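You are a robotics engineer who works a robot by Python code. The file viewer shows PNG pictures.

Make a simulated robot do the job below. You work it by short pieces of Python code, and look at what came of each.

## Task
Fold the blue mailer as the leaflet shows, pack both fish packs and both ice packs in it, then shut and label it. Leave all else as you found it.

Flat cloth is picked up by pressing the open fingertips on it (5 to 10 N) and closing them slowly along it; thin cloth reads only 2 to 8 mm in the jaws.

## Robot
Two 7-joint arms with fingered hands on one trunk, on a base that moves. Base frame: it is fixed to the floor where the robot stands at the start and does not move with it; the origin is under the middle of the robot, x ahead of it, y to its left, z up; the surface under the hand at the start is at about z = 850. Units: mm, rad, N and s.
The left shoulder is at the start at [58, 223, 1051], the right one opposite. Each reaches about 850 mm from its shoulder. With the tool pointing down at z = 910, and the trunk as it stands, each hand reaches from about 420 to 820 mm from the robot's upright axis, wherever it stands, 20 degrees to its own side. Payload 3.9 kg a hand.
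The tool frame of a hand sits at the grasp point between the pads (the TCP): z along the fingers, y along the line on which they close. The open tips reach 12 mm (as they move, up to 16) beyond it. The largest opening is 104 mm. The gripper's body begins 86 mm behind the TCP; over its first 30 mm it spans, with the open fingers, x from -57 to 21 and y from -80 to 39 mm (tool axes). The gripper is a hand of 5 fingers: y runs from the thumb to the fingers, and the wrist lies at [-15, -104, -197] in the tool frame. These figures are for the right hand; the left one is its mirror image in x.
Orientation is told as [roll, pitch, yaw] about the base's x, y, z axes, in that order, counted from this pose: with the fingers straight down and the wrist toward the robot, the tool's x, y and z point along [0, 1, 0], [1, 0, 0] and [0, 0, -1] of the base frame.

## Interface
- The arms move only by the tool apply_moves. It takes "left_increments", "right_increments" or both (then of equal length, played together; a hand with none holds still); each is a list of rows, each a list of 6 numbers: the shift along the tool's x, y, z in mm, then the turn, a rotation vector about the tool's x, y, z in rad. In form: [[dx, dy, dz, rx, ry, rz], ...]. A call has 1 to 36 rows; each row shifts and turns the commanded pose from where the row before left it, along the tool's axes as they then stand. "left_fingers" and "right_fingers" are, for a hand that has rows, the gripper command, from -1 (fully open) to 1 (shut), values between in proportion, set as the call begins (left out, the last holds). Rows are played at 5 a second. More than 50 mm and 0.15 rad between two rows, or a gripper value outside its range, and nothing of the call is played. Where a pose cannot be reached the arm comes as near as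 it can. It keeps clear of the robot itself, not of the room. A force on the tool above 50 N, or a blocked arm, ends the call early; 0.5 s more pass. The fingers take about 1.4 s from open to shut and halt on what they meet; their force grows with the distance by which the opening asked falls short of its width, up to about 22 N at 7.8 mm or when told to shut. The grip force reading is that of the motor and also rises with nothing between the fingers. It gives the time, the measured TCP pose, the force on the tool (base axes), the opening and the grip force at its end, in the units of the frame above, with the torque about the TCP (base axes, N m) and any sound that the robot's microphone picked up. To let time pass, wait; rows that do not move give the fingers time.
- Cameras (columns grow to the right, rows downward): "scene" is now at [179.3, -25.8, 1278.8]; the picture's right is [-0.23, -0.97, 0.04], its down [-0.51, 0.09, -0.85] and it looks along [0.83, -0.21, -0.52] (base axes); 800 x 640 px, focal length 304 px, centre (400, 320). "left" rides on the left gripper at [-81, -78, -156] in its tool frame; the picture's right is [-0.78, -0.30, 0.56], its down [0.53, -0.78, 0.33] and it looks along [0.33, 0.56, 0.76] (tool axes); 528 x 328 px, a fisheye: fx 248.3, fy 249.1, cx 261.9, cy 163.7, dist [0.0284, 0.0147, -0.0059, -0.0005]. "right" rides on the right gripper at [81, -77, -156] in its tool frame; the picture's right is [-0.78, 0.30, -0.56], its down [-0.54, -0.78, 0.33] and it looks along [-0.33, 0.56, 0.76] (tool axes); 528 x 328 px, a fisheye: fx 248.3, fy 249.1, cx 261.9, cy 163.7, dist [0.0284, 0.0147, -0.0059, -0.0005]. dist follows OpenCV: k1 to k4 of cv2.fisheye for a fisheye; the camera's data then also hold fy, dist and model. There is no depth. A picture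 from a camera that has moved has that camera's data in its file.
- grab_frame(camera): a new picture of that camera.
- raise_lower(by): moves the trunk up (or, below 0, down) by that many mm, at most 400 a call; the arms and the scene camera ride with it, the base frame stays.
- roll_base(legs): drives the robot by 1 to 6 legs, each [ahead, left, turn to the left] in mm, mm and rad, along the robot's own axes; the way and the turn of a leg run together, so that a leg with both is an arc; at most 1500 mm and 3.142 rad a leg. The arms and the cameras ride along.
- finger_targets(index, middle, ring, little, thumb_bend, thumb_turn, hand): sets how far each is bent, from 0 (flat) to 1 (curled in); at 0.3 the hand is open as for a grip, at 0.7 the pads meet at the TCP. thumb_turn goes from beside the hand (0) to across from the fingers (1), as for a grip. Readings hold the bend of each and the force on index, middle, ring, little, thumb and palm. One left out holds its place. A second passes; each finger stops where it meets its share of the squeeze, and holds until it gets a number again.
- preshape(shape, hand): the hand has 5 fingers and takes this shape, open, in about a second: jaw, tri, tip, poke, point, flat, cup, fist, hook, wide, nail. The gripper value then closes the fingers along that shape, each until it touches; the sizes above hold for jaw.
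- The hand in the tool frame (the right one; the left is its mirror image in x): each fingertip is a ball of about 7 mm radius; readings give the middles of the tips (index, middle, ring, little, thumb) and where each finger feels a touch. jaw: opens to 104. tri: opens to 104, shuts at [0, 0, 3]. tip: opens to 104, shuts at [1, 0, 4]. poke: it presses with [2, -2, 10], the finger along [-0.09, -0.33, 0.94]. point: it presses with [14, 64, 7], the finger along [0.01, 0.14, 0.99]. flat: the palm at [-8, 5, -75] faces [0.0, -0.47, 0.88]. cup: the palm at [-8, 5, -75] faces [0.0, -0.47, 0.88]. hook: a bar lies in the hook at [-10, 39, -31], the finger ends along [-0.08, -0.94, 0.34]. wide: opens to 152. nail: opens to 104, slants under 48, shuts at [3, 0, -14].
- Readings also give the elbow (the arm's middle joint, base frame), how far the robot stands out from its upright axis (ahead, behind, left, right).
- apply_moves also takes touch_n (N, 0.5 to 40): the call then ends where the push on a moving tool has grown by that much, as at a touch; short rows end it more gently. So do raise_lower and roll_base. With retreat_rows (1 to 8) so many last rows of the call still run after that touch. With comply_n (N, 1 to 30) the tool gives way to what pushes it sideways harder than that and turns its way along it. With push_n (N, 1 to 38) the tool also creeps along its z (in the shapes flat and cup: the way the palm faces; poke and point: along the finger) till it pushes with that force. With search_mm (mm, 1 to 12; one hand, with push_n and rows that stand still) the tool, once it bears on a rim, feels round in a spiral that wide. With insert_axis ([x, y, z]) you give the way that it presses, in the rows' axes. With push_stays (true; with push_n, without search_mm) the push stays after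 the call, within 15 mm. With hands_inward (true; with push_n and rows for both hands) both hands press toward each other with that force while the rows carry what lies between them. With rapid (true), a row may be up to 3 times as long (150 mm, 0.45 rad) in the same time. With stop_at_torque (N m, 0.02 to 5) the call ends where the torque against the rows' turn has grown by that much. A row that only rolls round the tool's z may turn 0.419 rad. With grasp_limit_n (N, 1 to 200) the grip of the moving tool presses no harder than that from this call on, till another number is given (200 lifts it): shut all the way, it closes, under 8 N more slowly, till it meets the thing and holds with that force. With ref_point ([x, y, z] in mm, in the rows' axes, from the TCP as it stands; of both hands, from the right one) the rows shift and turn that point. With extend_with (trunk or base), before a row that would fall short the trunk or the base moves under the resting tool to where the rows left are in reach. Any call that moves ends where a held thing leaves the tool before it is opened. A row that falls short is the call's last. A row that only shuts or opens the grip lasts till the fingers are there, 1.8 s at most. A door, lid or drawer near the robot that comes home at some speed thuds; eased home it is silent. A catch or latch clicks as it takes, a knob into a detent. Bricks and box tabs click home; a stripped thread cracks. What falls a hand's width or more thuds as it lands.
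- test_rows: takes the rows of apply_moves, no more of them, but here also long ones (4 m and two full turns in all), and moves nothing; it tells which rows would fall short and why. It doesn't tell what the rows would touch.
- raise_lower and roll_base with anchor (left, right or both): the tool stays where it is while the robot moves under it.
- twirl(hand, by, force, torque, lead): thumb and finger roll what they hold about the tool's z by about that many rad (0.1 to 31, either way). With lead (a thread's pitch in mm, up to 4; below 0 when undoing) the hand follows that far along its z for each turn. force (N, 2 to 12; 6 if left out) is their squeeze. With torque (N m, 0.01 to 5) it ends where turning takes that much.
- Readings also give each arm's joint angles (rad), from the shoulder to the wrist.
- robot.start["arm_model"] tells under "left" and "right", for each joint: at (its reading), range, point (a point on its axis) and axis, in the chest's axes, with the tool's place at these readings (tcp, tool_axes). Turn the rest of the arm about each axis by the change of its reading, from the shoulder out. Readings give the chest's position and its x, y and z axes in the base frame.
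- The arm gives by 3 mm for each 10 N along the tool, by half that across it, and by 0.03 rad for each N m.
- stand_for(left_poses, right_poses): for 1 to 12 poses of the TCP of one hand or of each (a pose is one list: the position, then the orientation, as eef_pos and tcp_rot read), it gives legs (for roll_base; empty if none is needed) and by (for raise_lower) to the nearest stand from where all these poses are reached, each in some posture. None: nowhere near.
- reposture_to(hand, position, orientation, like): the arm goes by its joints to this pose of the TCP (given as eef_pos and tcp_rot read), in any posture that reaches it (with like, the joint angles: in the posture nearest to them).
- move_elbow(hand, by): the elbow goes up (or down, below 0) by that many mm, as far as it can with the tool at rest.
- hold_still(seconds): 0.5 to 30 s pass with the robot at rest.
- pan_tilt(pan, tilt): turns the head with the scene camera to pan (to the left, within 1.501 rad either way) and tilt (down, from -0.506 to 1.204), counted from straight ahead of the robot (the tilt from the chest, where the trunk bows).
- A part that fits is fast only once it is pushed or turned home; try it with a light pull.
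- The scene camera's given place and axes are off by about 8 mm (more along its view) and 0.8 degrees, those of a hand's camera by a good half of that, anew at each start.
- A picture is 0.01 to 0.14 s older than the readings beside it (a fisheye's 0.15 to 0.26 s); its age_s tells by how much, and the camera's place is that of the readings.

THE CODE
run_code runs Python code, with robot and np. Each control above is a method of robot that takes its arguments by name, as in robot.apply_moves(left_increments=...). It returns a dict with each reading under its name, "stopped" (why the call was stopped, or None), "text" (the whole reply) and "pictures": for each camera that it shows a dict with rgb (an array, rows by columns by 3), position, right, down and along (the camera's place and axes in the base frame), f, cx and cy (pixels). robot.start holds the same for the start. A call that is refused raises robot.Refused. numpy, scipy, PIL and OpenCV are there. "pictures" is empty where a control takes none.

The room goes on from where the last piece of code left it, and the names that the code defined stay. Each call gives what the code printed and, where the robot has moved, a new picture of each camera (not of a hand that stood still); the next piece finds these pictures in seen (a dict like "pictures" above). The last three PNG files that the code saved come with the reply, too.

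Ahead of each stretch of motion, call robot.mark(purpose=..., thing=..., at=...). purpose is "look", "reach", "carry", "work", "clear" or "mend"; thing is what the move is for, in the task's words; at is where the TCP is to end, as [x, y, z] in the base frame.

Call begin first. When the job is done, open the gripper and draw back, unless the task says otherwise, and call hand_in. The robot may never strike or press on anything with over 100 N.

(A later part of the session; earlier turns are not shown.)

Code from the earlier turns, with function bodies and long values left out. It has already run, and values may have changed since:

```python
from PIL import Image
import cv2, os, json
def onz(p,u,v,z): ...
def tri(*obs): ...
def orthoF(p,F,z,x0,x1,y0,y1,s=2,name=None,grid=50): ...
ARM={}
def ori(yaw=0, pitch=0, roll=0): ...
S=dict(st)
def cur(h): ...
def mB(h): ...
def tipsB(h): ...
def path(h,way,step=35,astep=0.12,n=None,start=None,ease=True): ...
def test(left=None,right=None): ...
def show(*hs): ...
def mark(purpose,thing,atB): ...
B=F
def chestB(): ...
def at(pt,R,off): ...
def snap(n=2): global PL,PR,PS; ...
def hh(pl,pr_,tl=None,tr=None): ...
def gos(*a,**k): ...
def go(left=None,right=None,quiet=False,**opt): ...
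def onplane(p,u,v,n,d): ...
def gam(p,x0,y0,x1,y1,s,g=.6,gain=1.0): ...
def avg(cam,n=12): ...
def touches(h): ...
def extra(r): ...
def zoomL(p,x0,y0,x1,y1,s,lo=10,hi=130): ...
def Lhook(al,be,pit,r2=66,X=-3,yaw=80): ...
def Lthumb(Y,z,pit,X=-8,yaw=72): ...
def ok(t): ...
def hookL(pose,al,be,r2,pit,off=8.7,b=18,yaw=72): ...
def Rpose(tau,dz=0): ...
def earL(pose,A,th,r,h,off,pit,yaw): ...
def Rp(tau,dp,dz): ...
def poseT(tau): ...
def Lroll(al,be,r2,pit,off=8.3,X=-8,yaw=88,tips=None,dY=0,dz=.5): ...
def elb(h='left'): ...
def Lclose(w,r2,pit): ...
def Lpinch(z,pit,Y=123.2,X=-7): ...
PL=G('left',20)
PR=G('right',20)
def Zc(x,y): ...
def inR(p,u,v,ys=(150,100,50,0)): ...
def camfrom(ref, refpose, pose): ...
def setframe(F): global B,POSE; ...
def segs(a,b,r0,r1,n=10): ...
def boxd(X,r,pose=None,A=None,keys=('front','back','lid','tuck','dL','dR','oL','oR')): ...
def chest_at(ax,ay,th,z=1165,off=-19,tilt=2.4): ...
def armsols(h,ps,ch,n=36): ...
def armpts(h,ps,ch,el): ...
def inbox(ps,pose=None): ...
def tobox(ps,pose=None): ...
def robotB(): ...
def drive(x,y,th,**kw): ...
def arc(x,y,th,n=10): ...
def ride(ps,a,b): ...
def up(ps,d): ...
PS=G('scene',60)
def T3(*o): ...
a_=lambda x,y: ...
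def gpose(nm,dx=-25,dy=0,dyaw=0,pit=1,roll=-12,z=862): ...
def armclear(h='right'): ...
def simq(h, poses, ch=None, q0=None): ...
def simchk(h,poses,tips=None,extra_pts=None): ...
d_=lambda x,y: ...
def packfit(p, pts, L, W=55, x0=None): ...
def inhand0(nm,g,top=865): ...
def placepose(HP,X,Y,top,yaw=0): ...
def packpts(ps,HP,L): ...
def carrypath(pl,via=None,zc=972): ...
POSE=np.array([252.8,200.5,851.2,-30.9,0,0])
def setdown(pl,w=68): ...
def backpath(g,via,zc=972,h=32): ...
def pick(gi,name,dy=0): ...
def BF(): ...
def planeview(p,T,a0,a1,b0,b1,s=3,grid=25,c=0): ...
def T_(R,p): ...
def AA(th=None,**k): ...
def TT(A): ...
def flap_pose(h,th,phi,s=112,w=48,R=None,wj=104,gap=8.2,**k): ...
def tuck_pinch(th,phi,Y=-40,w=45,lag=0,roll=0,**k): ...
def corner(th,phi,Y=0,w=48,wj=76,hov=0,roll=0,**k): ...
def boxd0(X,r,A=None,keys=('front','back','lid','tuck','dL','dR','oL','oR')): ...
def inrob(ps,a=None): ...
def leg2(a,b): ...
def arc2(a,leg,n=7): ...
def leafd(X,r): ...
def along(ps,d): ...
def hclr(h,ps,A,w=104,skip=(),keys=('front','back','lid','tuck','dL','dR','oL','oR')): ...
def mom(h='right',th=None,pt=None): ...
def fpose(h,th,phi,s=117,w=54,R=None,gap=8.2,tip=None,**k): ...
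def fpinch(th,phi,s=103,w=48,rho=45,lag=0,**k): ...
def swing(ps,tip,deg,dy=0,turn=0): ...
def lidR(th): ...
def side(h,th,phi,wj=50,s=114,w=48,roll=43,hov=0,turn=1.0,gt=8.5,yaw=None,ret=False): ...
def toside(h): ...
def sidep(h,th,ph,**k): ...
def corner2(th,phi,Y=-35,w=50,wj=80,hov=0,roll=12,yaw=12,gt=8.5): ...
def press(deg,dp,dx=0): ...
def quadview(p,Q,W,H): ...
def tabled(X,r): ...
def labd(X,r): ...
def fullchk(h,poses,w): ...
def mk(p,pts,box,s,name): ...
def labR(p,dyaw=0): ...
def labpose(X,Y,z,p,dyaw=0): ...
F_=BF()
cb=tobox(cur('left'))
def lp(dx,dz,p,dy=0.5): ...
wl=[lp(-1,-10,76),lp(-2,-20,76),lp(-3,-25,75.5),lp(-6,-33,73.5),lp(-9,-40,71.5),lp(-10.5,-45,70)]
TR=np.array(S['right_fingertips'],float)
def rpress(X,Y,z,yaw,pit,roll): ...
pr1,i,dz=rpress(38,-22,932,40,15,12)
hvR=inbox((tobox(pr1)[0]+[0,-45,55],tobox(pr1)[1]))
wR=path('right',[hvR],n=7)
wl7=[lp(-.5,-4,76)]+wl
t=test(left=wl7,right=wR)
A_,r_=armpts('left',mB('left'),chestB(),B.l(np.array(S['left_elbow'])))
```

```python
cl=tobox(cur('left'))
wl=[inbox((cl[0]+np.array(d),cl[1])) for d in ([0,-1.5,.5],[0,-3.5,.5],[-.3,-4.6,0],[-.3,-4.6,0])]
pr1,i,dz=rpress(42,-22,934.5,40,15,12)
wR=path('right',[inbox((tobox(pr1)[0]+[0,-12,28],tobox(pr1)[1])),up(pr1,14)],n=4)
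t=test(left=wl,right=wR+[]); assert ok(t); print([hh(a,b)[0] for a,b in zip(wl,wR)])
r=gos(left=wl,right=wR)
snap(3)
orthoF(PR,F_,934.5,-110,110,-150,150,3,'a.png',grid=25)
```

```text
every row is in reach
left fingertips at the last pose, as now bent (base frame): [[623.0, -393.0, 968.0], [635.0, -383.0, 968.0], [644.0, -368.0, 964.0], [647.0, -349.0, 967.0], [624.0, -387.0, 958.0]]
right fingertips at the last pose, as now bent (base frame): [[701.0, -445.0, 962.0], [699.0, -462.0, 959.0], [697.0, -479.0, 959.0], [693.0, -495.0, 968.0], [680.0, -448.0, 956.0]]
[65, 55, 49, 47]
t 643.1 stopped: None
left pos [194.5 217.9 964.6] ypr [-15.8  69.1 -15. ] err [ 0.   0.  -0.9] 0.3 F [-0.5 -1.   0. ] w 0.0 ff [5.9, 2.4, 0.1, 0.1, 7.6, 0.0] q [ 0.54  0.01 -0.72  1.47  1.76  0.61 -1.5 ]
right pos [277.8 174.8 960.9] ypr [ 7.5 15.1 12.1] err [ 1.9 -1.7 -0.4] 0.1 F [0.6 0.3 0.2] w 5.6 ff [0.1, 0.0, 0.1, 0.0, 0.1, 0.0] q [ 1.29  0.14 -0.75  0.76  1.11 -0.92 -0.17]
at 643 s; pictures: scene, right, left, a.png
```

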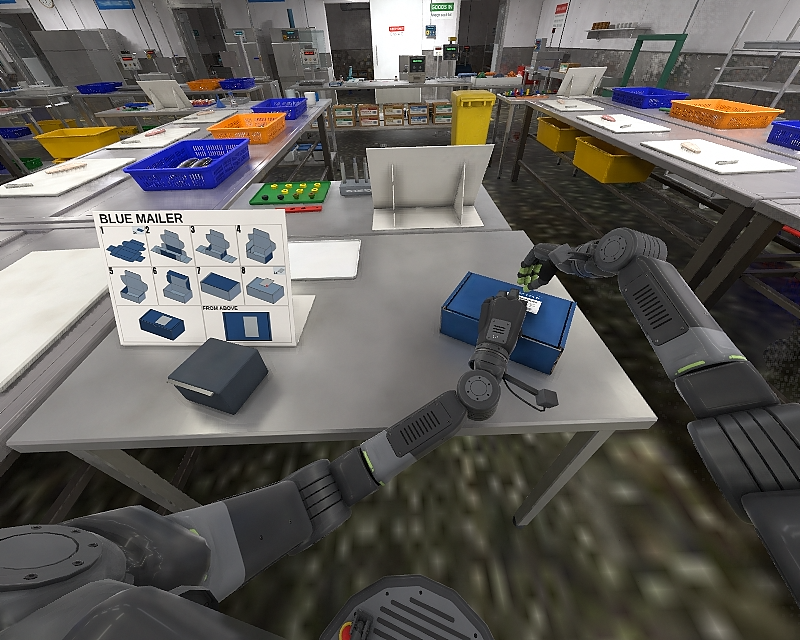

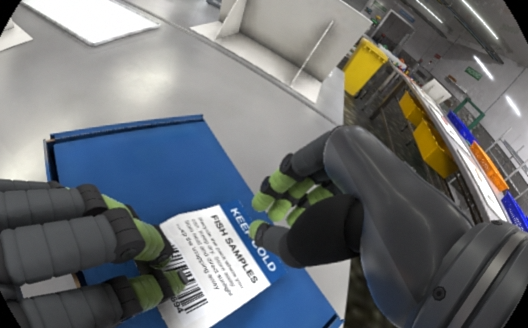

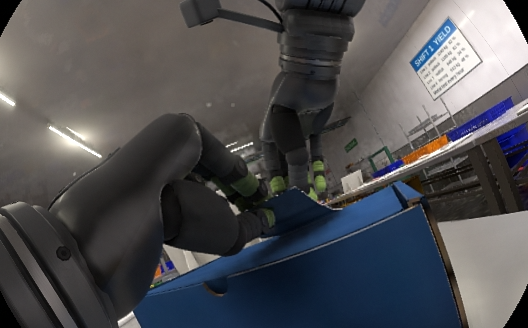

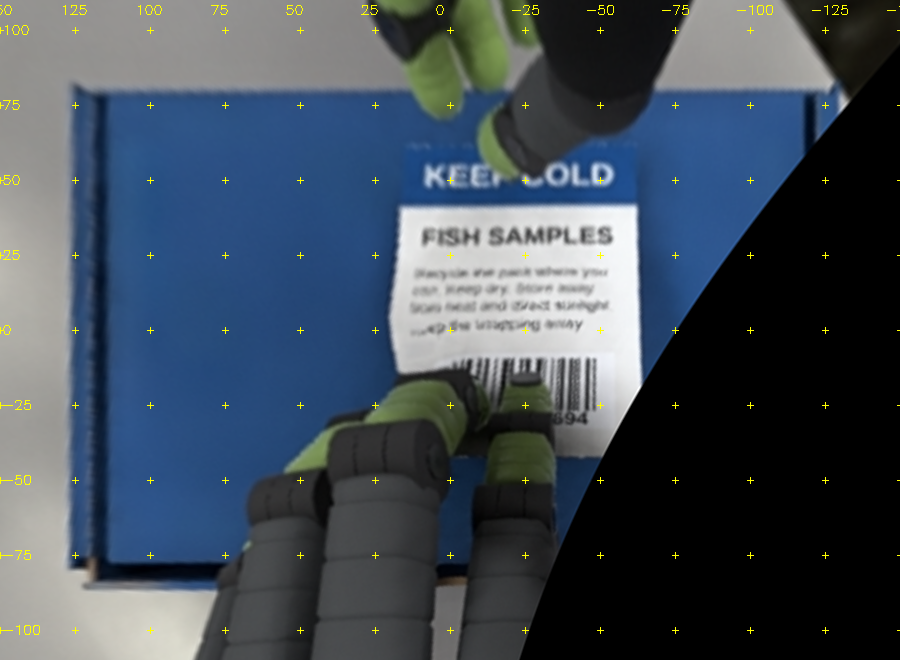

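```python
pr1,i,dz=rpress(39,-21,934.5,40,15,12)
mark('work','label',pr1[0])
r=go(right=[up(pr1,8),up(pr1,4),pr1,up(pr1,-3),up(pr1,-6),up(pr1,-9)],touch_n=6); touches('right'); show('left'); touches('left'); print(tipsB('right').round(1))
snap(3)
orthoF(PR,F_,933.5,-110,110,-150,150,3,'a.png',grid=25)
Image.fromarray(cv2.resize(PL['rgb'][120:328,170:420],None,fx=4,fy=4,interpolation=cv2.INTER_CUBIC)).save('b.png')
```

```text
t 644.9 stopped: stopped in row 6 (right hand): the force on the tool changed by as much as was asked; the commanded pose now lies on the row's line, as far along as the tool got
right pos [274.7 179.8 949. ] ypr [ 7.5 15.1 12.1] err [0.6 0.7 0.9] 0.0 F [1.  0.2 1.2] w 6.5 ff [0.0, 0.0, 0.0, 0.1, 1.5, 0.0] q [ 1.27  0.13 -0.75  0.76  1.1  -0.9  -0.17]
   T [266.9 175.3 934.2]
left pos [194.7 218.  964.6] ypr [-15.8  69.1 -15. ] err [-0.3  0.4 -0.4] 0.0 F [-1.  -0.3  0.5] w 0.0 ff [5.9, 2.6, 0.1, 0.1, 8.2, 0.0] q [ 0.54  0.01 -0.72  1.47  1.76  0.61 -1.5 ]
   i [194.1 210.8 961.3]   m [202.6 226.6 962.6]   T [196.2 216.2 961.8]
[[284.2 188.4 949.8]
 [287.2 171.  945.2]
 [290.7 154.9 946. ]
 [292.8 138.1 955. ]
 [266.2 179.1 943.5]]
at 645 s; pictures: scene, right, a.png, b.png
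```

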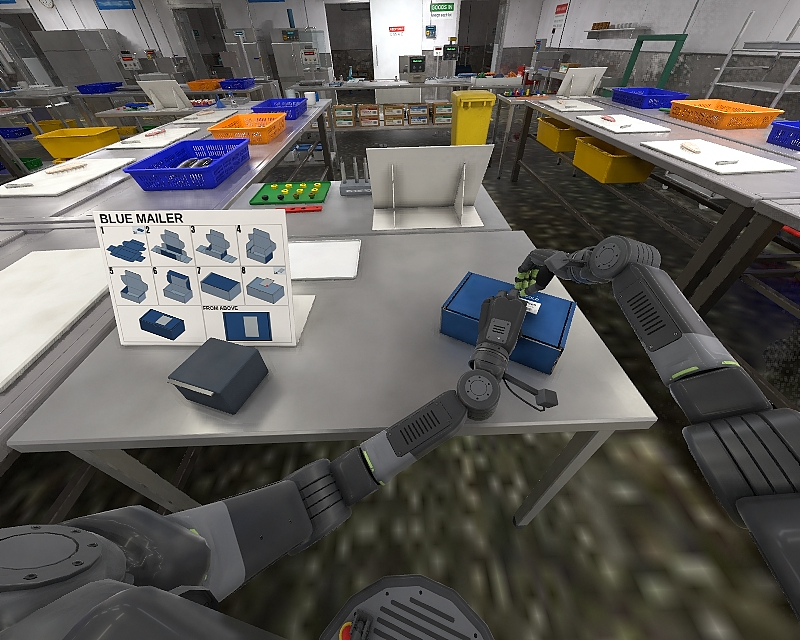

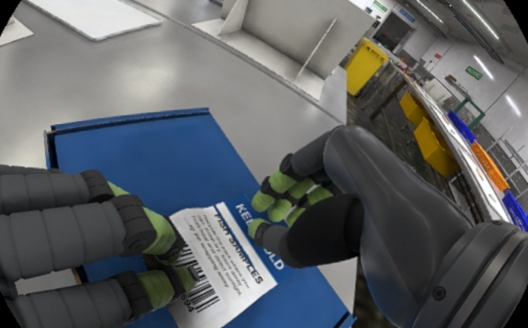

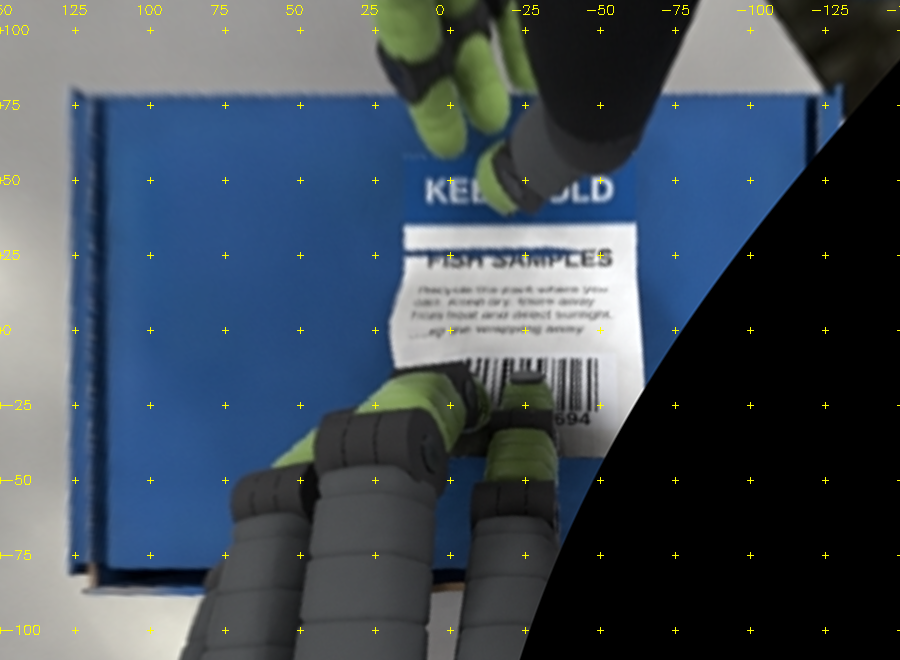

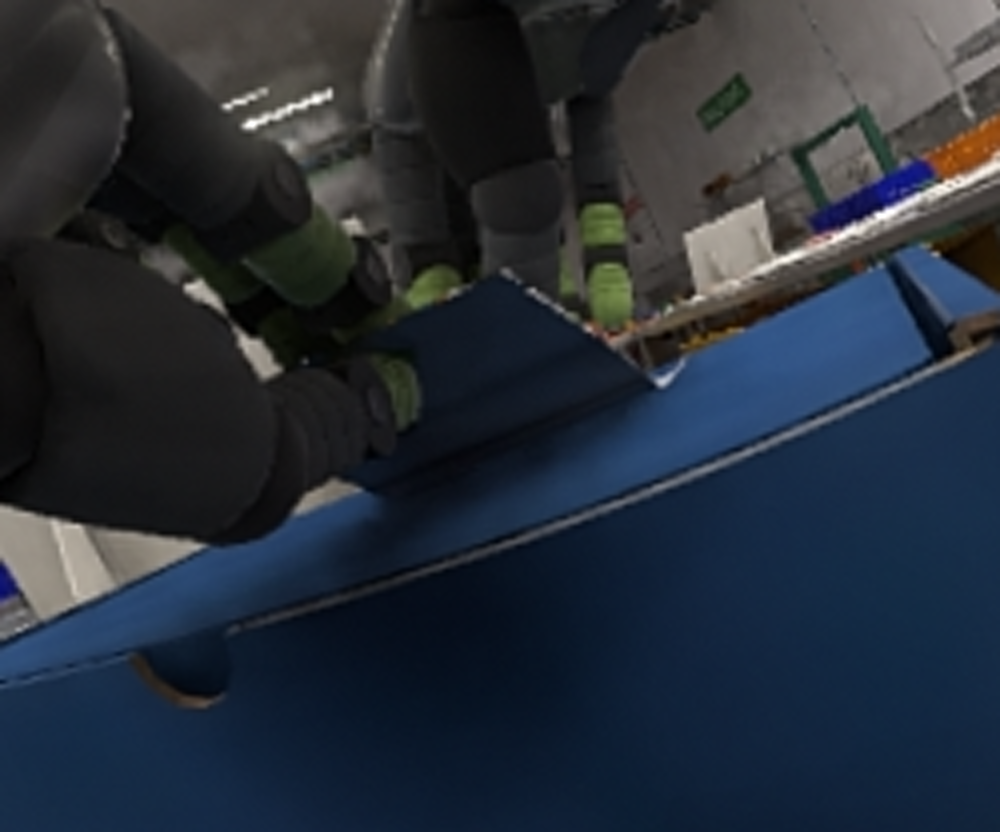

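```python
c=cur('right'); r=gos(right=[up(c,-2),up(c,-4),up(c,-4)]); touches('right')
cl=tobox(cur('left'))
wl=[inbox((cl[0]+np.array(d),cl[1])) for d in ([0,0,1.5],[-1,0,3],[-7,0,4],[-17,0,6],[-30,0,10],[-45,2,16],[-58,5,22])]
t=test(left=wl); assert ok(t); fullchk('left',wl,14)
mark('clear','label',wl[-1][0])
r=gos(left=wl,left_fingers=1-14/52,grasp_limit_n=200); show('right'); touches('right')
snap(3)
orthoF(PR,F_,933.5,-110,110,-150,150,3,'a.png',grid=25)
Image.fromarray(cv2.resize(PL['rgb'][120:328,170:420],None,fx=4,fy=4,interpolation=cv2.INTER_CUBIC)).save('b.png')
```

```text
t 645.8 stopped: None
right pos [275.5 178.6 950.3] ypr [ 7.5 15.2 12.1] err [ 1.4 -0.5  6.2] 0.1 F [-2.1  1.3  6.8] w 5.6 ff [0.0, 0.0, 0.0, 0.0, 7.4, 0.1] q [ 1.26  0.13 -0.75  0.76  1.1  -0.9  -0.18]
   T [267.2 174.8 935.7]
every row is in reach
left fingertips at the last pose, as now bent (base frame): [[589.0, -346.0, 988.0], [602.0, -336.0, 989.0], [610.0, -321.0, 986.0], [614.0, -302.0, 988.0], [590.0, -340.0, 979.0]]
label/disp [185, 185, 182, 178, 173, 167, 161]
table [26, 27, 29, 33, 39, 47, 54]
leaf 293 box -1 margin [40, 40, 41, 43, 46, 49, 52] end elbow [-138.  644.  865.]
t 647.7 stopped: None
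left pos [148.9 253.7 986.4] ypr [-15.8  69.1 -14.9] err [ 0.1  0.8 -0.6] 0.1 F [-0.  -0.2  0.1] w 17.4 ff [0.0, 0.0, 0.0, 0.1, 1.0, 0.0] q [ 0.49  0.15 -0.83  1.75  1.96  0.76 -1.68]
right pos [274.7 180.7 947.3] ypr [ 7.5 15.2 12.2] err [0.6 1.6 3.2] 0.2 F [-2.2  2.6  7.7] w 7.0 ff [0.0, 0.1, 0.1, 0.1, 7.3, 0.0] q [ 1.26  0.13 -0.75  0.76  1.1  -0.9  -0.17]
   T [265.7 176.  932.2]
at 648 s; pictures: scene, left, a.png, b.png
```

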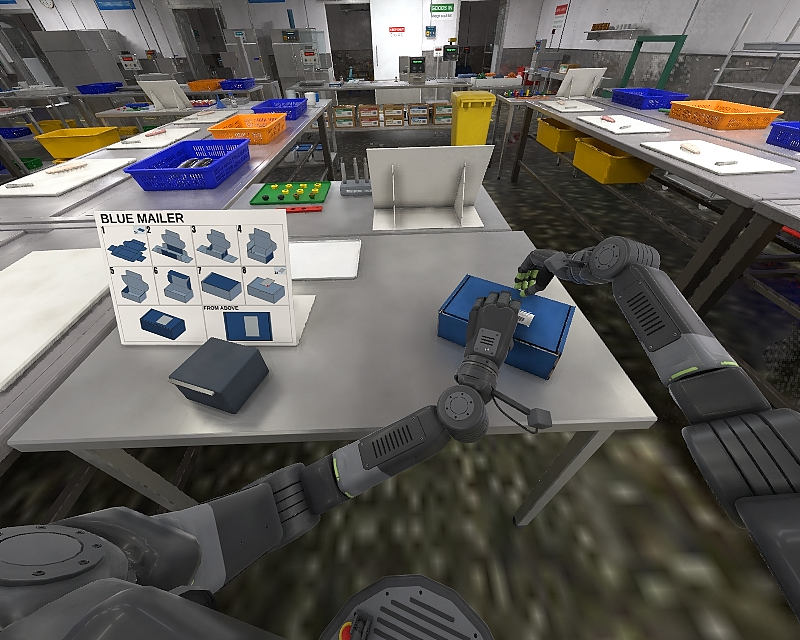

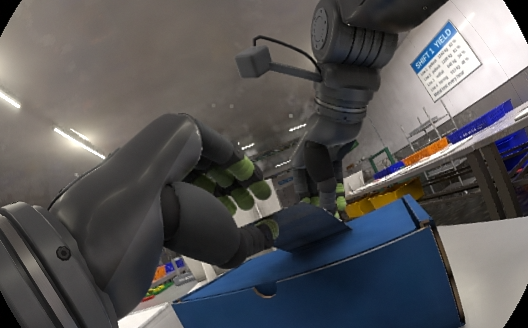

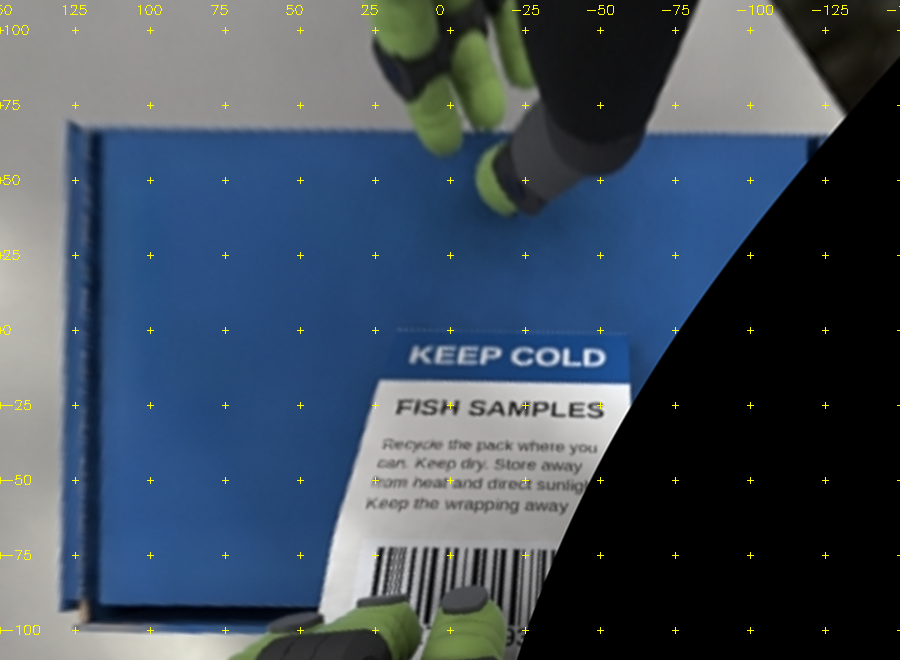

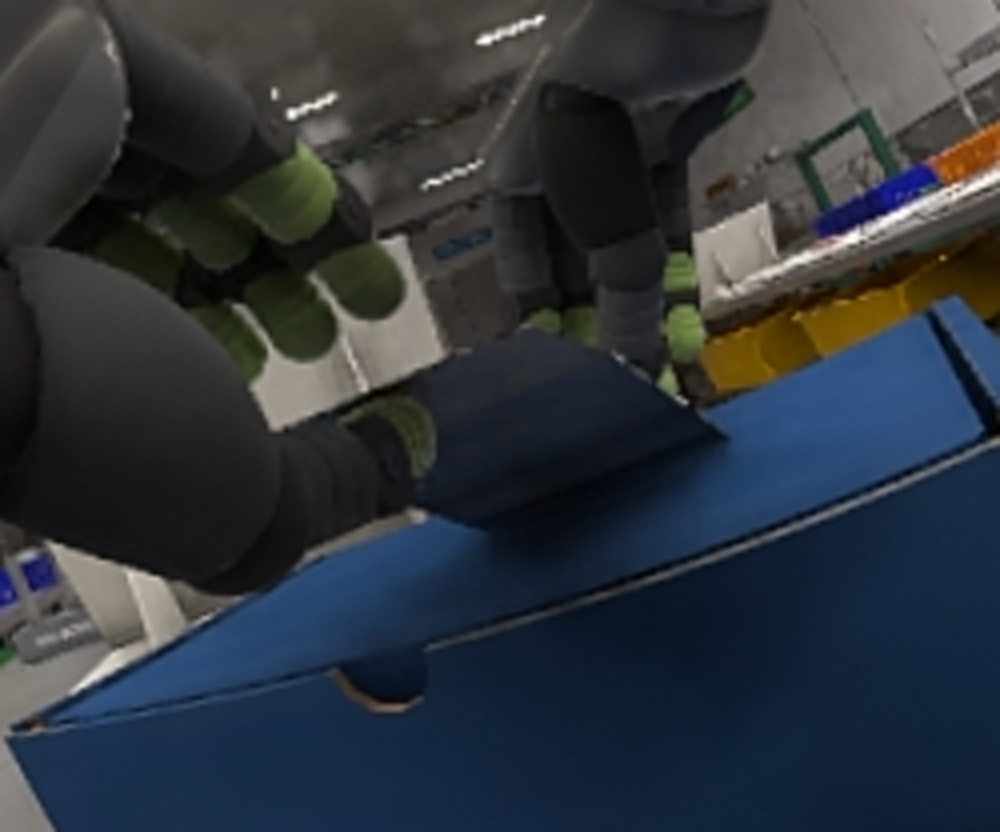

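```python
touches('left'); print(np.array(S['left_fingertips']).round(1), S['left_bend'], S['left_finger_force'], S['left_touch'])
print(r['text'][:1500])
def zg(p,box,s,g=.6): x0,y0,x1,y1=box; return cv2.resize((255*(p['rgb'][y0:y1,x0:x1]/255.)**g).astype(np.uint8),None,fx=s,fy=s,interpolation=cv2.INTER_CUBIC)
Image.fromarray(zg(PL,(225,170,365,270),8)).save('b.png')
Image.fromarray(zg(PR,(0,100,360,328),3,.8)).save('c.png')
Image.fromarray(zg(PS,(430,260,590,390),7,.8)).save('a.png')
```

```text
T [147.6 253.  977.8]
[[ -5.4  13.4   3.7]
 [ 11.3  14.    3.1]
 [ 27.   15.4  -0.4]
 [ 42.8  17.5 -11.8]
 [  0.8 -17.1   2.3]] [0.65, 0.65, 0.65, 0.64, 0.62, 1.0] 0.1 [None, None, None, None, [-0.5, -8.4, 2.3]]
clock: 647.7
left_eef_pos: [591.0, -338.4, 986.4]
left_tcp_rot: [-0.26, -1.206, -0.579]
left_wrist_force: [-0.1, -0.2, 0.1]
left_wrist_torque: [0.0, 0.0, -0.02]
left_gripper_width: 17.4
left_finger_force: 0.1
left_shape: jaw
left_bend: [0.65, 0.65, 0.65, 0.64, 0.62, 1.0]
left_finger forces: [0.0, 0.0, 0.0, 0.1, 1.0, 0.0]
left_fingertips: [[-5.4, 13.4, 3.7], [11.3, 14.0, 3.1], [27.0, 15.4, -0.4], [42.8, 17.5, -11.8], [0.8, -17.1, 2.3]]
left_touch: [-, -, -, -, [-0.5, -8.4, 2.3]]
left_joint angles: [0.49, 0.15, -0.829, 1.749, 1.958, 0.763, -1.682]
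left_elbow: [448.8, 122.9, 873.9]
right_eef_pos: [689.2, -445.7, 947.3]
right_tcp_rot: [0.213, -0.265, -0.172]
right_wrist_force: [-1.3, 3.1, 7.7]
right_wrist_torque: [0.02, 0.09, -0.04]
right_gripper_width: 7.0
right_finger_force: 0.0
right_shape: jaw
right_bend: [0.68, 0.68, 0.67, 0.68, 0.67, 1.0]
right_finger forces: [0.0, 0.1, 0.1, 0.1, 7.3, 0.0]
right_fingertips: [[6.7, 10.4, 3.5], [-11.5, 9.8, 4.3], [-27.5, 11.4, 0.4], [-42.2, 13.6, -11.7], [0.0, -10.5, 3.4]]
right_touch: [-, -, -, -, [-6.0, -13.2, 11.0]]
right_joint angles: [1.265, 0.133, -0.749, 0.756, 1.103, -0.899, -0.173]
right_elbow: [248.9, -375.6, 1059.9]
left joints allow a turn about the tool's z of: [2.269, -0.524]
trunk travel left (down, up): [-276.0, 116.0]
robot x, y, heading: [148.5, 31.1, -0.682]
stands out: [778.0, 381.0, 324.0, 330.0]
chest position: [137.6, 44.5, 1160.6]
chest axes: [[0.7739, -0.6313, -0.0503], [0.6321, 0.7749, -0.0001], [0.039, -0.0317, 0.99
at 648 s; pictures: b.png, c.png, a.png
```

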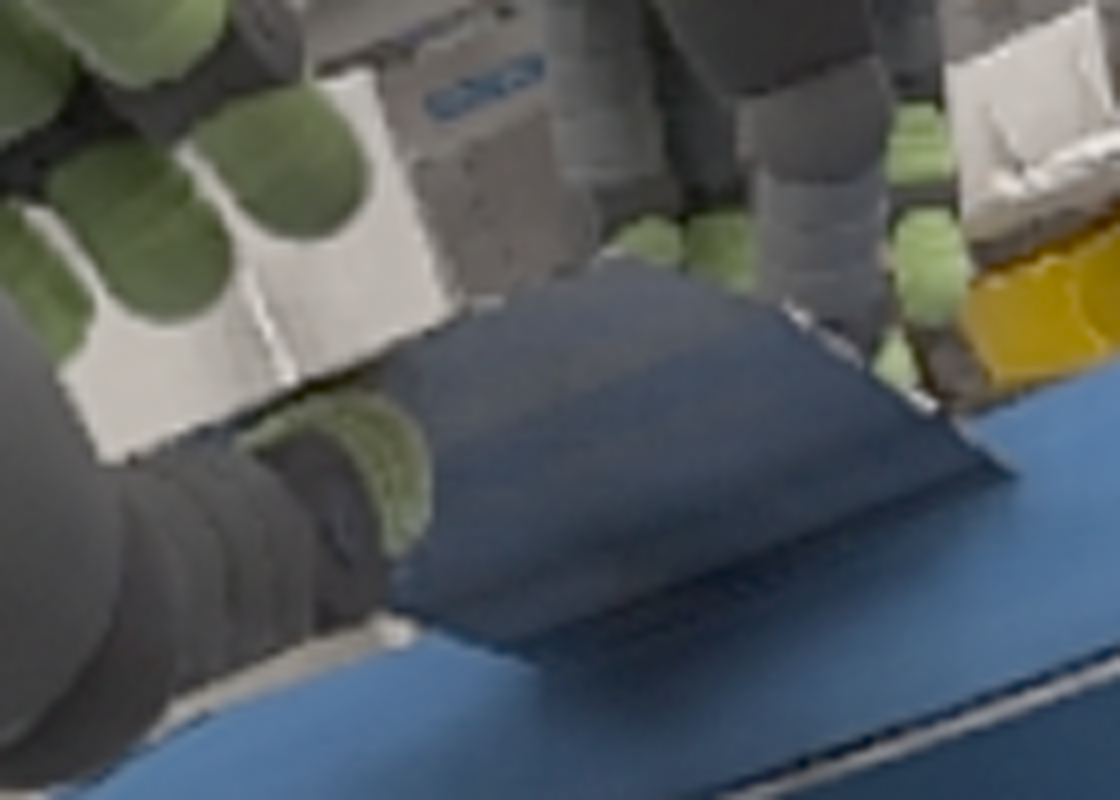

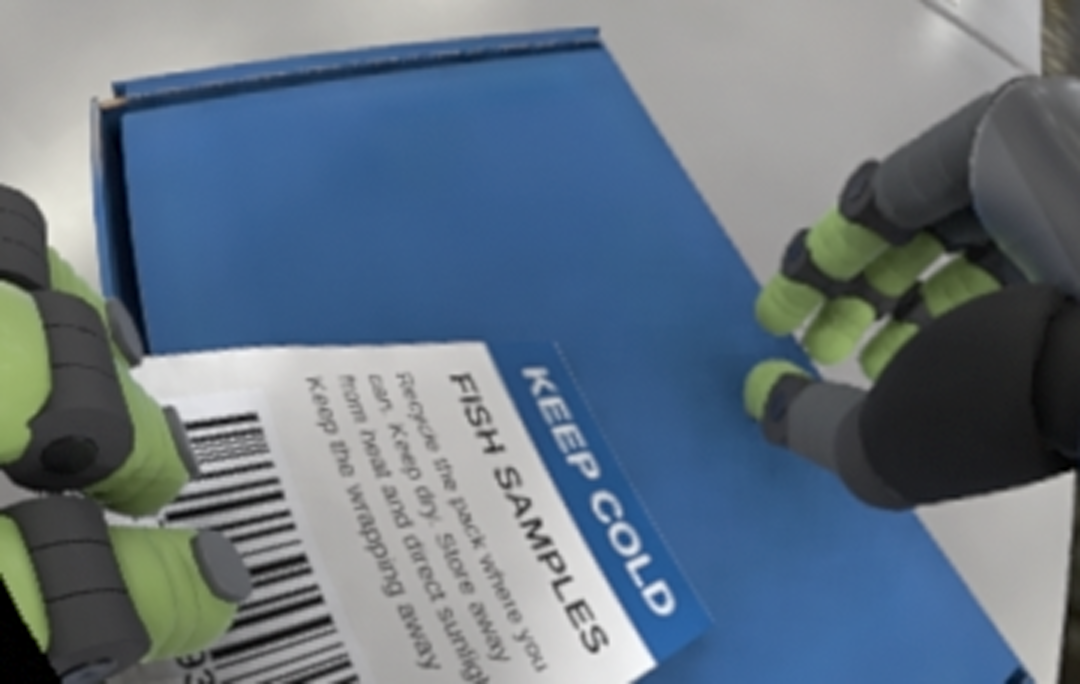

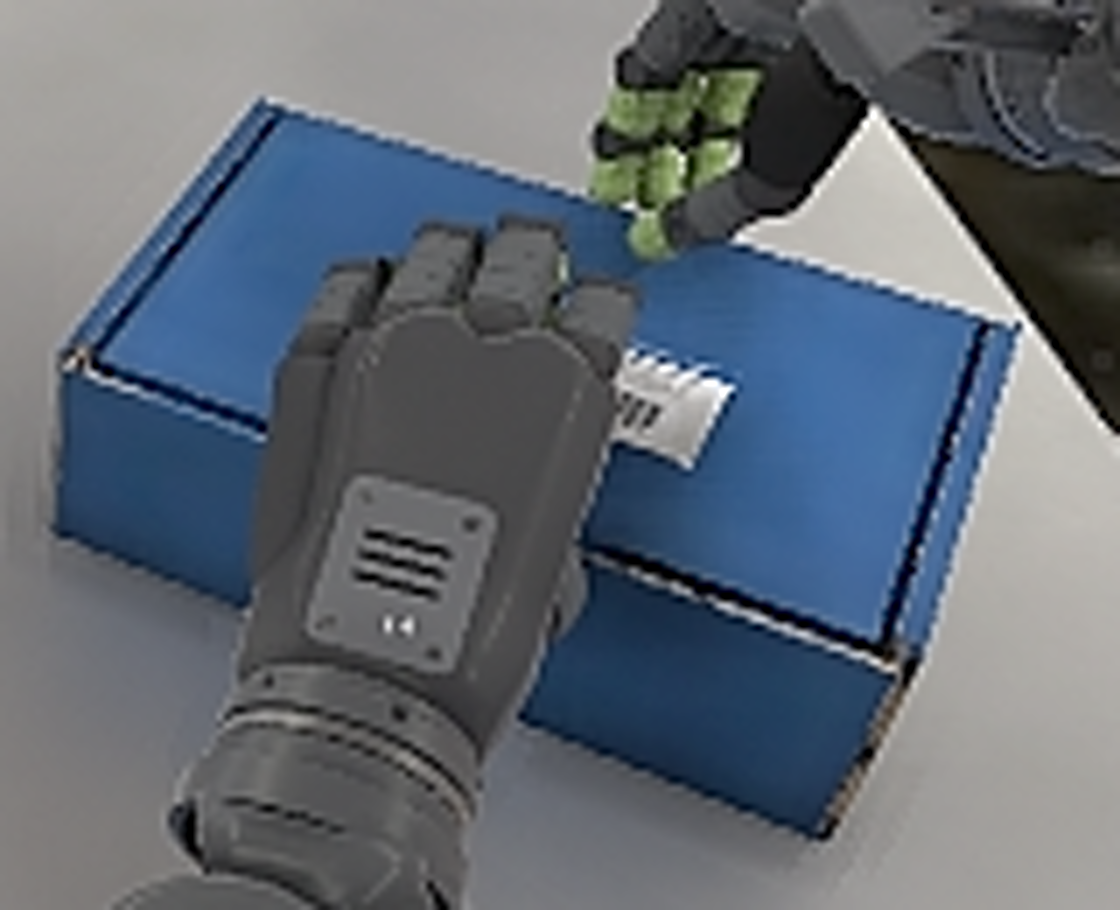

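```python
POSE_old=POSE.copy(); o=inbox((np.array([-12.3,0.7,0]),np.eye(3)))[0]; POSE[:2]=o[:2]; POSE[3]-=0.5; F_=BF()
cl=cur('left'); cr=cur('right'); print(tobox(cl)[0].round(1),tobox(cr)[0].round(1))
hv2=up(rpress(39,-21,934.5,40,15,12)[0],26)
mark('mend','label',inbox((np.array([-41,-24.5,965.5]),np.eye(3)))[0])
r=gos(left=[cl]*4,right=[up(cr,8),up(cr,18),hv2,hv2],left_fingers=1,grasp_limit_n=8); touches('left')
def lq(X,z,p,Y=-24.6): return inbox((np.array([X,Y,z]),labR(p,1.0)))
if S['left_finger forces'][4]>3:
    wl=path('left',[lq(-78,999,73,-21),lq(-50,1000,76),lq(-33,994,76)],n=6)
    t=test(left=wl); assert ok(t); print([hh(a,mB('right'))[0] for a in wl])
    r=gos(left=wl)
snap(3)
Image.fromarray(zg(PL,(200,140,400,290),5)).save('b.png')
Image.fromarray(zg(PR,(0,80,360,328),3,.8)).save('c.png')
```

```text
[-85.8 -21.3 987. ] [ 59.6 -14.9 944.1]
t 650.1 stopped: None
left pos [147.9 252.7 987.7] ypr [-15.8  69.  -14.9] err [-0.9 -0.3  0.7] 0.1 F [-0.4 -0.7  0.4] w 3.8 ff [3.0, 1.4, 0.0, 0.1, 3.3, 0.0] q [ 0.49  0.15 -0.83  1.75  1.96  0.76 -1.69]
right pos [263.6 186.  973.7] ypr [ 6.9 15.1 12.3] err [0.1 0.2 0.4] 0.3 F [ 0.1  0.7 -1. ] w 7.0 ff [0.0, 0.0, 0.1, 0.1, 0.0, 0.0] q [ 1.26  0.18 -0.76  0.9   1.05 -0.96 -0.04]
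   i [146.7 247.5 986.3]   m [154.1 261.4 985. ]   T [148.4 252.9 985.1]
every row is in reach
left fingertips at the last pose, as now bent (base frame): [[621.0, -388.0, 998.0], [632.0, -377.0, 996.0], [642.0, -364.0, 993.0], [646.0, -345.0, 996.0], [621.0, -382.0, 986.0]]
[56, 50, 45, 41, 38, 34]
t 651.8 stopped: None
left pos [191.4 219.9 995.1] ypr [-10.6  74.9 -20.6] err [ 0.2 -1.5  1.1] 0.2 F [-0.5  1.  -0.4] w 3.8 ff [2.9, 1.3, 0.1, 0.1, 3.3, 0.0] q [ 0.61  0.08 -0.83  1.49  1.7   0.71 -1.37]
at 652 s; pictures: scene, right, left, b.png, c.png
```

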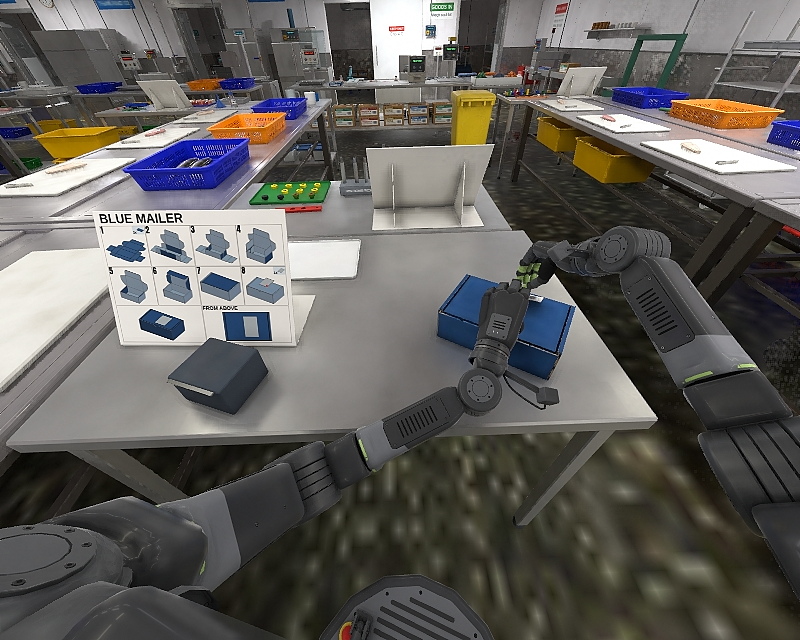

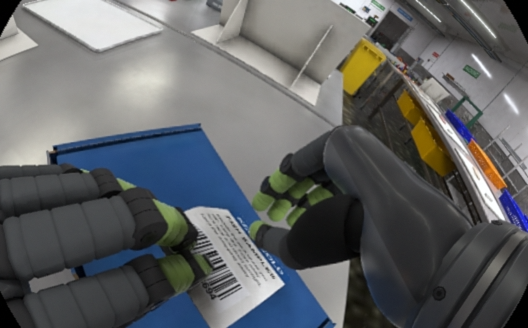

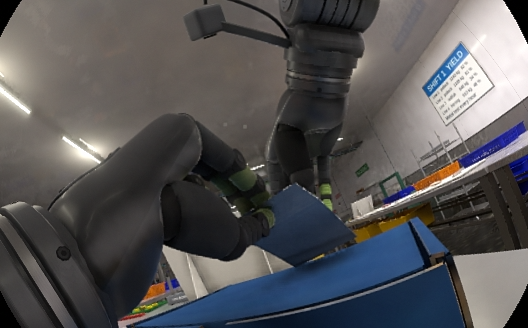

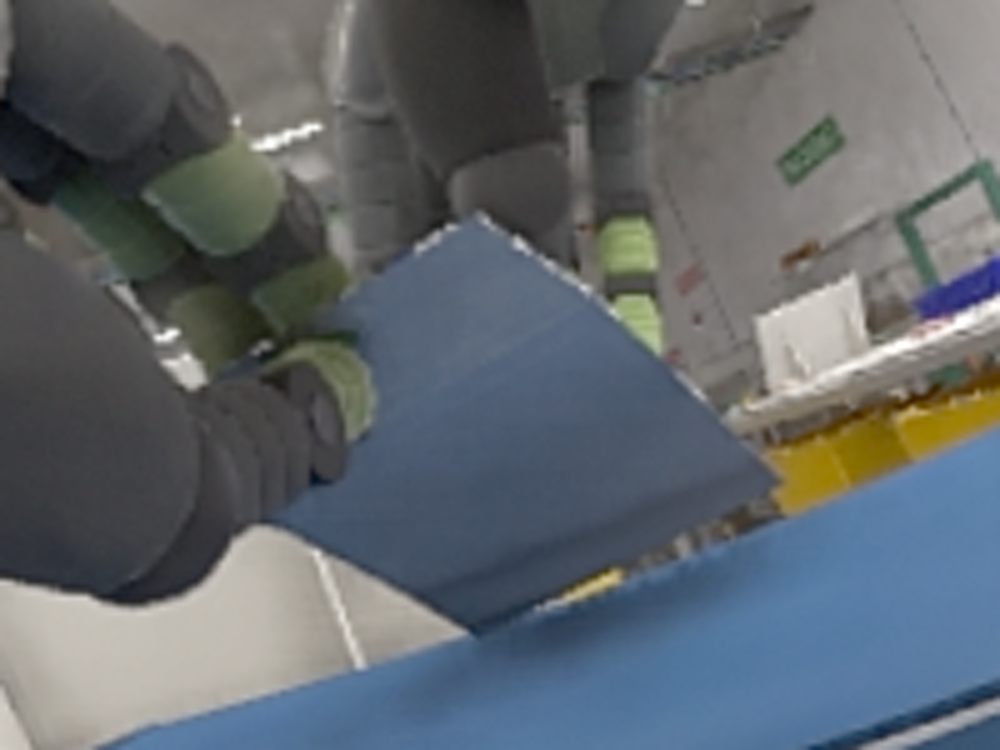

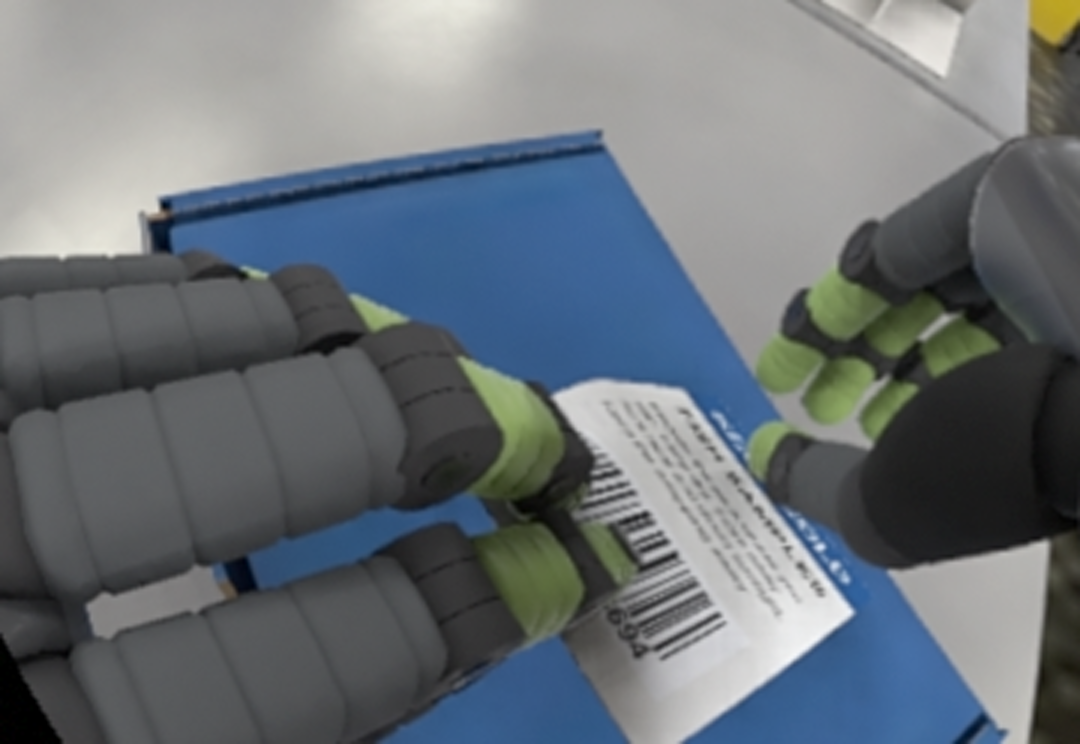

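```python
rollc=np.radians(1.5)
wl=[lq(-33,987,76),lq(-36,978,73.5),lq(-39,970.5,71.5),lq(-40.6,965.5,70)]
r=go(left=wl,touch_n=5); touches('left')
snap(3)
orthoF(PR,F_,934,-110,110,-150,150,3,'a.png',grid=25)
Image.fromarray(zg(PL,(200,140,400,290),5)).save('b.png')
```

```text
t 653.5 stopped: None
left pos [184.5 224.9 965.5] ypr [-27.3  70.   -4.4] err [-0.4 -0.7  0. ] 0.2 F [ 0.  -0.1 -0.1] w 3.8 ff [2.9, 1.3, 0.0, 0.0, 3.3, 0.0] q [ 0.57  0.11 -0.83  1.53  1.84  0.66 -1.54]
   i [183.1 220.2 963.5]   m [191.1 233.5 963.6]   T [185.  224.  963.2]
at 654 s; pictures: scene, left, a.png, b.png
```

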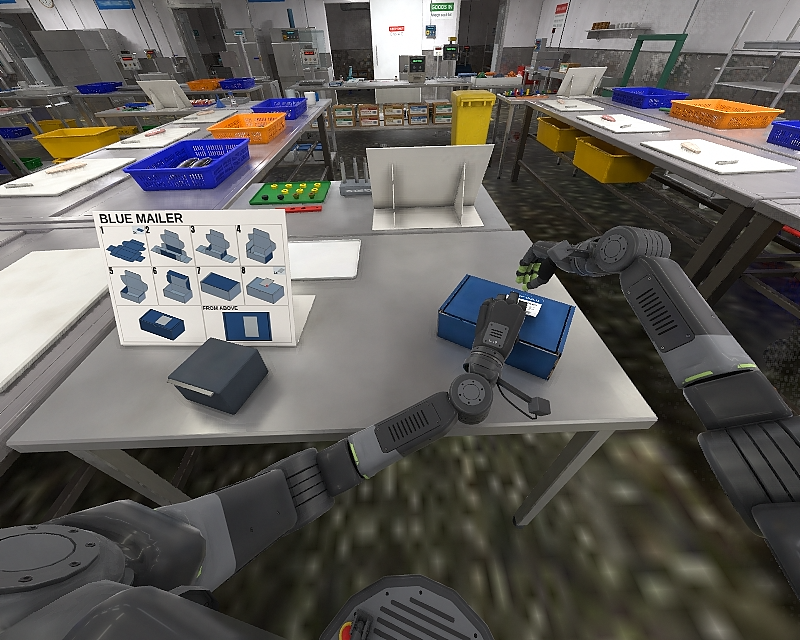

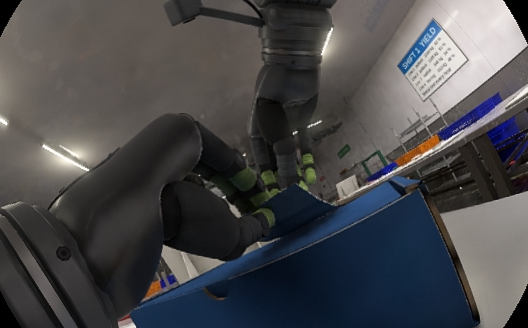

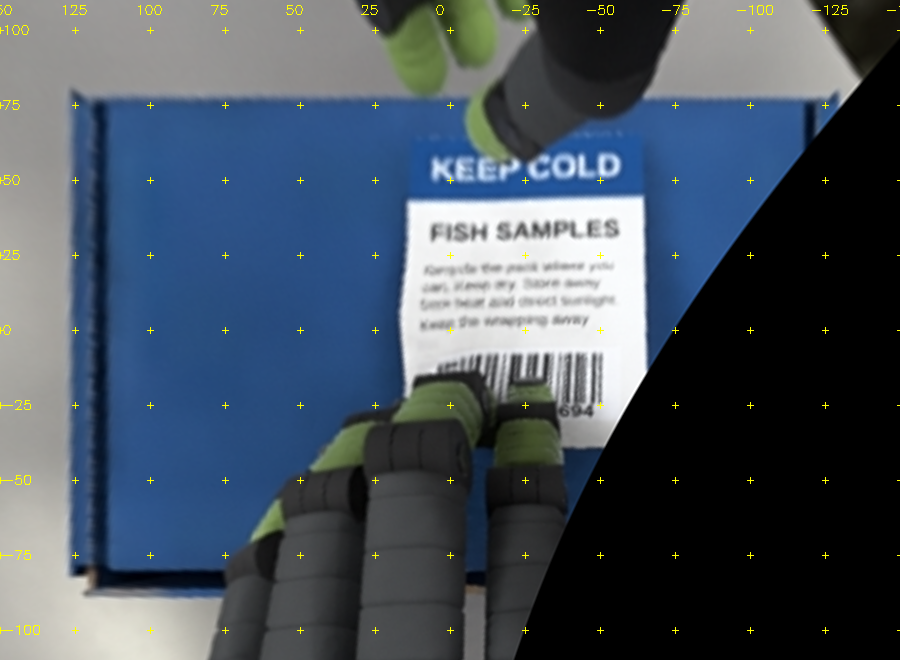

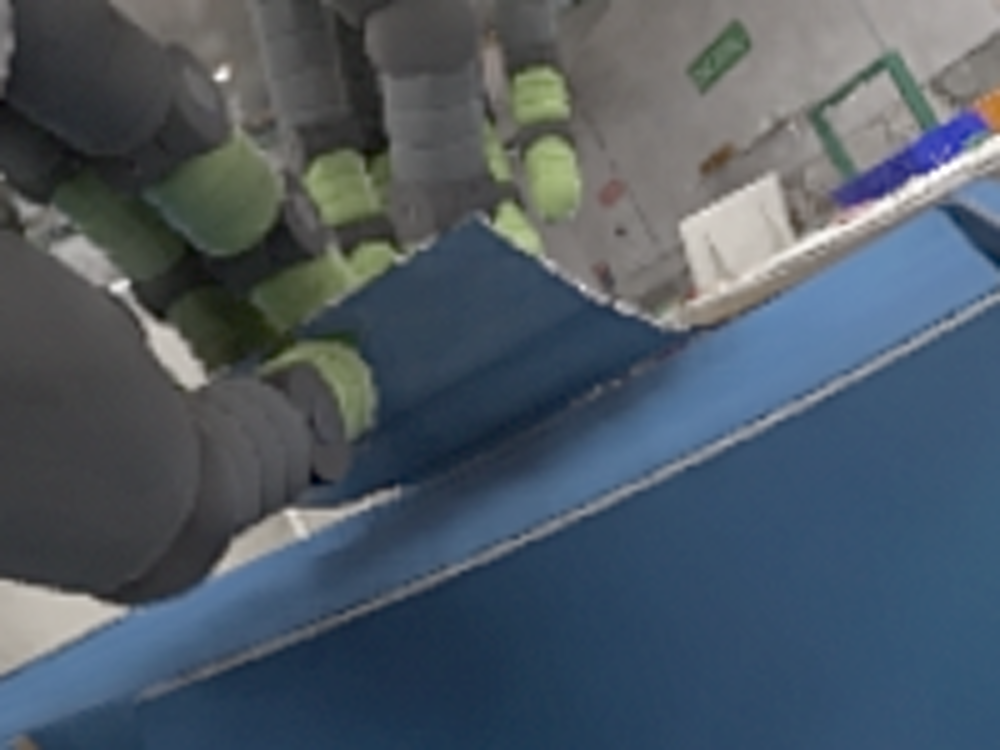

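```python
def lq2(X,z,p,Y,yaw): return inbox((np.array([X,Y,z]),labR(p,yaw)))
wl=[lq2(-42.5,965.5,70,-24.2,1.3),lq2(-45,965,70,-23.8,1.7),lq2(-46.3,964.5,70,-23.6,2.0)]
pr1=rpress(36,-22,934.5,40,15,12)[0]
wR=[up(pr1,22),up(pr1,16),up(pr1,12)]
r=gos(left=wl,right=wR)
snap(3); a=orthoF(PR,F_,934,-100,100,-150,150,3,grid=25)
mark('work','label',pr1[0])
r=gos(right=[up(pr1,7),up(pr1,3),up(pr1,0),up(pr1,-2),up(pr1,-3.5),up(pr1,-3.5)]); touches('right'); show('left')
snap(3); b=orthoF(PR,F_,933.5,-100,100,-150,150,3,grid=25)
Image.fromarray(np.vstack([a,b])).save('a.png')
Image.fromarray(zg(PL,(200,140,400,290),5)).save('b.png')
```

```text
t 654.7 stopped: None
left pos [181.9 228.5 963.7] ypr [-26.6  70.   -4.2] err [ 1.3 -1.1 -0.8] 0.1 F [-0.3 -0.9  0.6] w 3.8 ff [2.9, 1.3, 0.0, 0.1, 3.3, 0.1] q [ 0.56  0.11 -0.82  1.55  1.84  0.68 -1.56]
right pos [260.6 187.6 959. ] ypr [ 6.9 15.1 12.3] err [ 0.1  1.  -0.3] 0.3 F [-0.2  0.9  0.3] w 7.0 ff [0.0, 0.0, 0.1, 0.0, 0.0, 0.0] q [ 1.23  0.19 -0.76  0.93  1.04 -0.94 -0.04]
t 656.3 stopped: None
right pos [261.4 186.3 948.3] ypr [ 6.9 15.1 12.1] err [ 0.9 -0.3  4.5] 0.2 F [-1.9 -1.1  7.9] w 6.3 ff [0.1, 0.0, 0.0, 0.0, 7.8, 0.0] q [ 1.22  0.18 -0.76  0.9   1.05 -0.92 -0.07]
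   T [254.6 182.3 933.6]
left pos [181.6 228.  963.8] ypr [-26.7  70.   -4. ] err [ 1.  -1.6 -0.7] 0.0 F [-0.1 -0.4 -0.8] w 3.7 ff [2.4, 1.6, 0.1, 0.0, 3.7, 0.0] q [ 0.56  0.11 -0.82  1.54  1.84  0.68 -1.56]
at 656 s; pictures: scene, right, left, a.png, b.png
```

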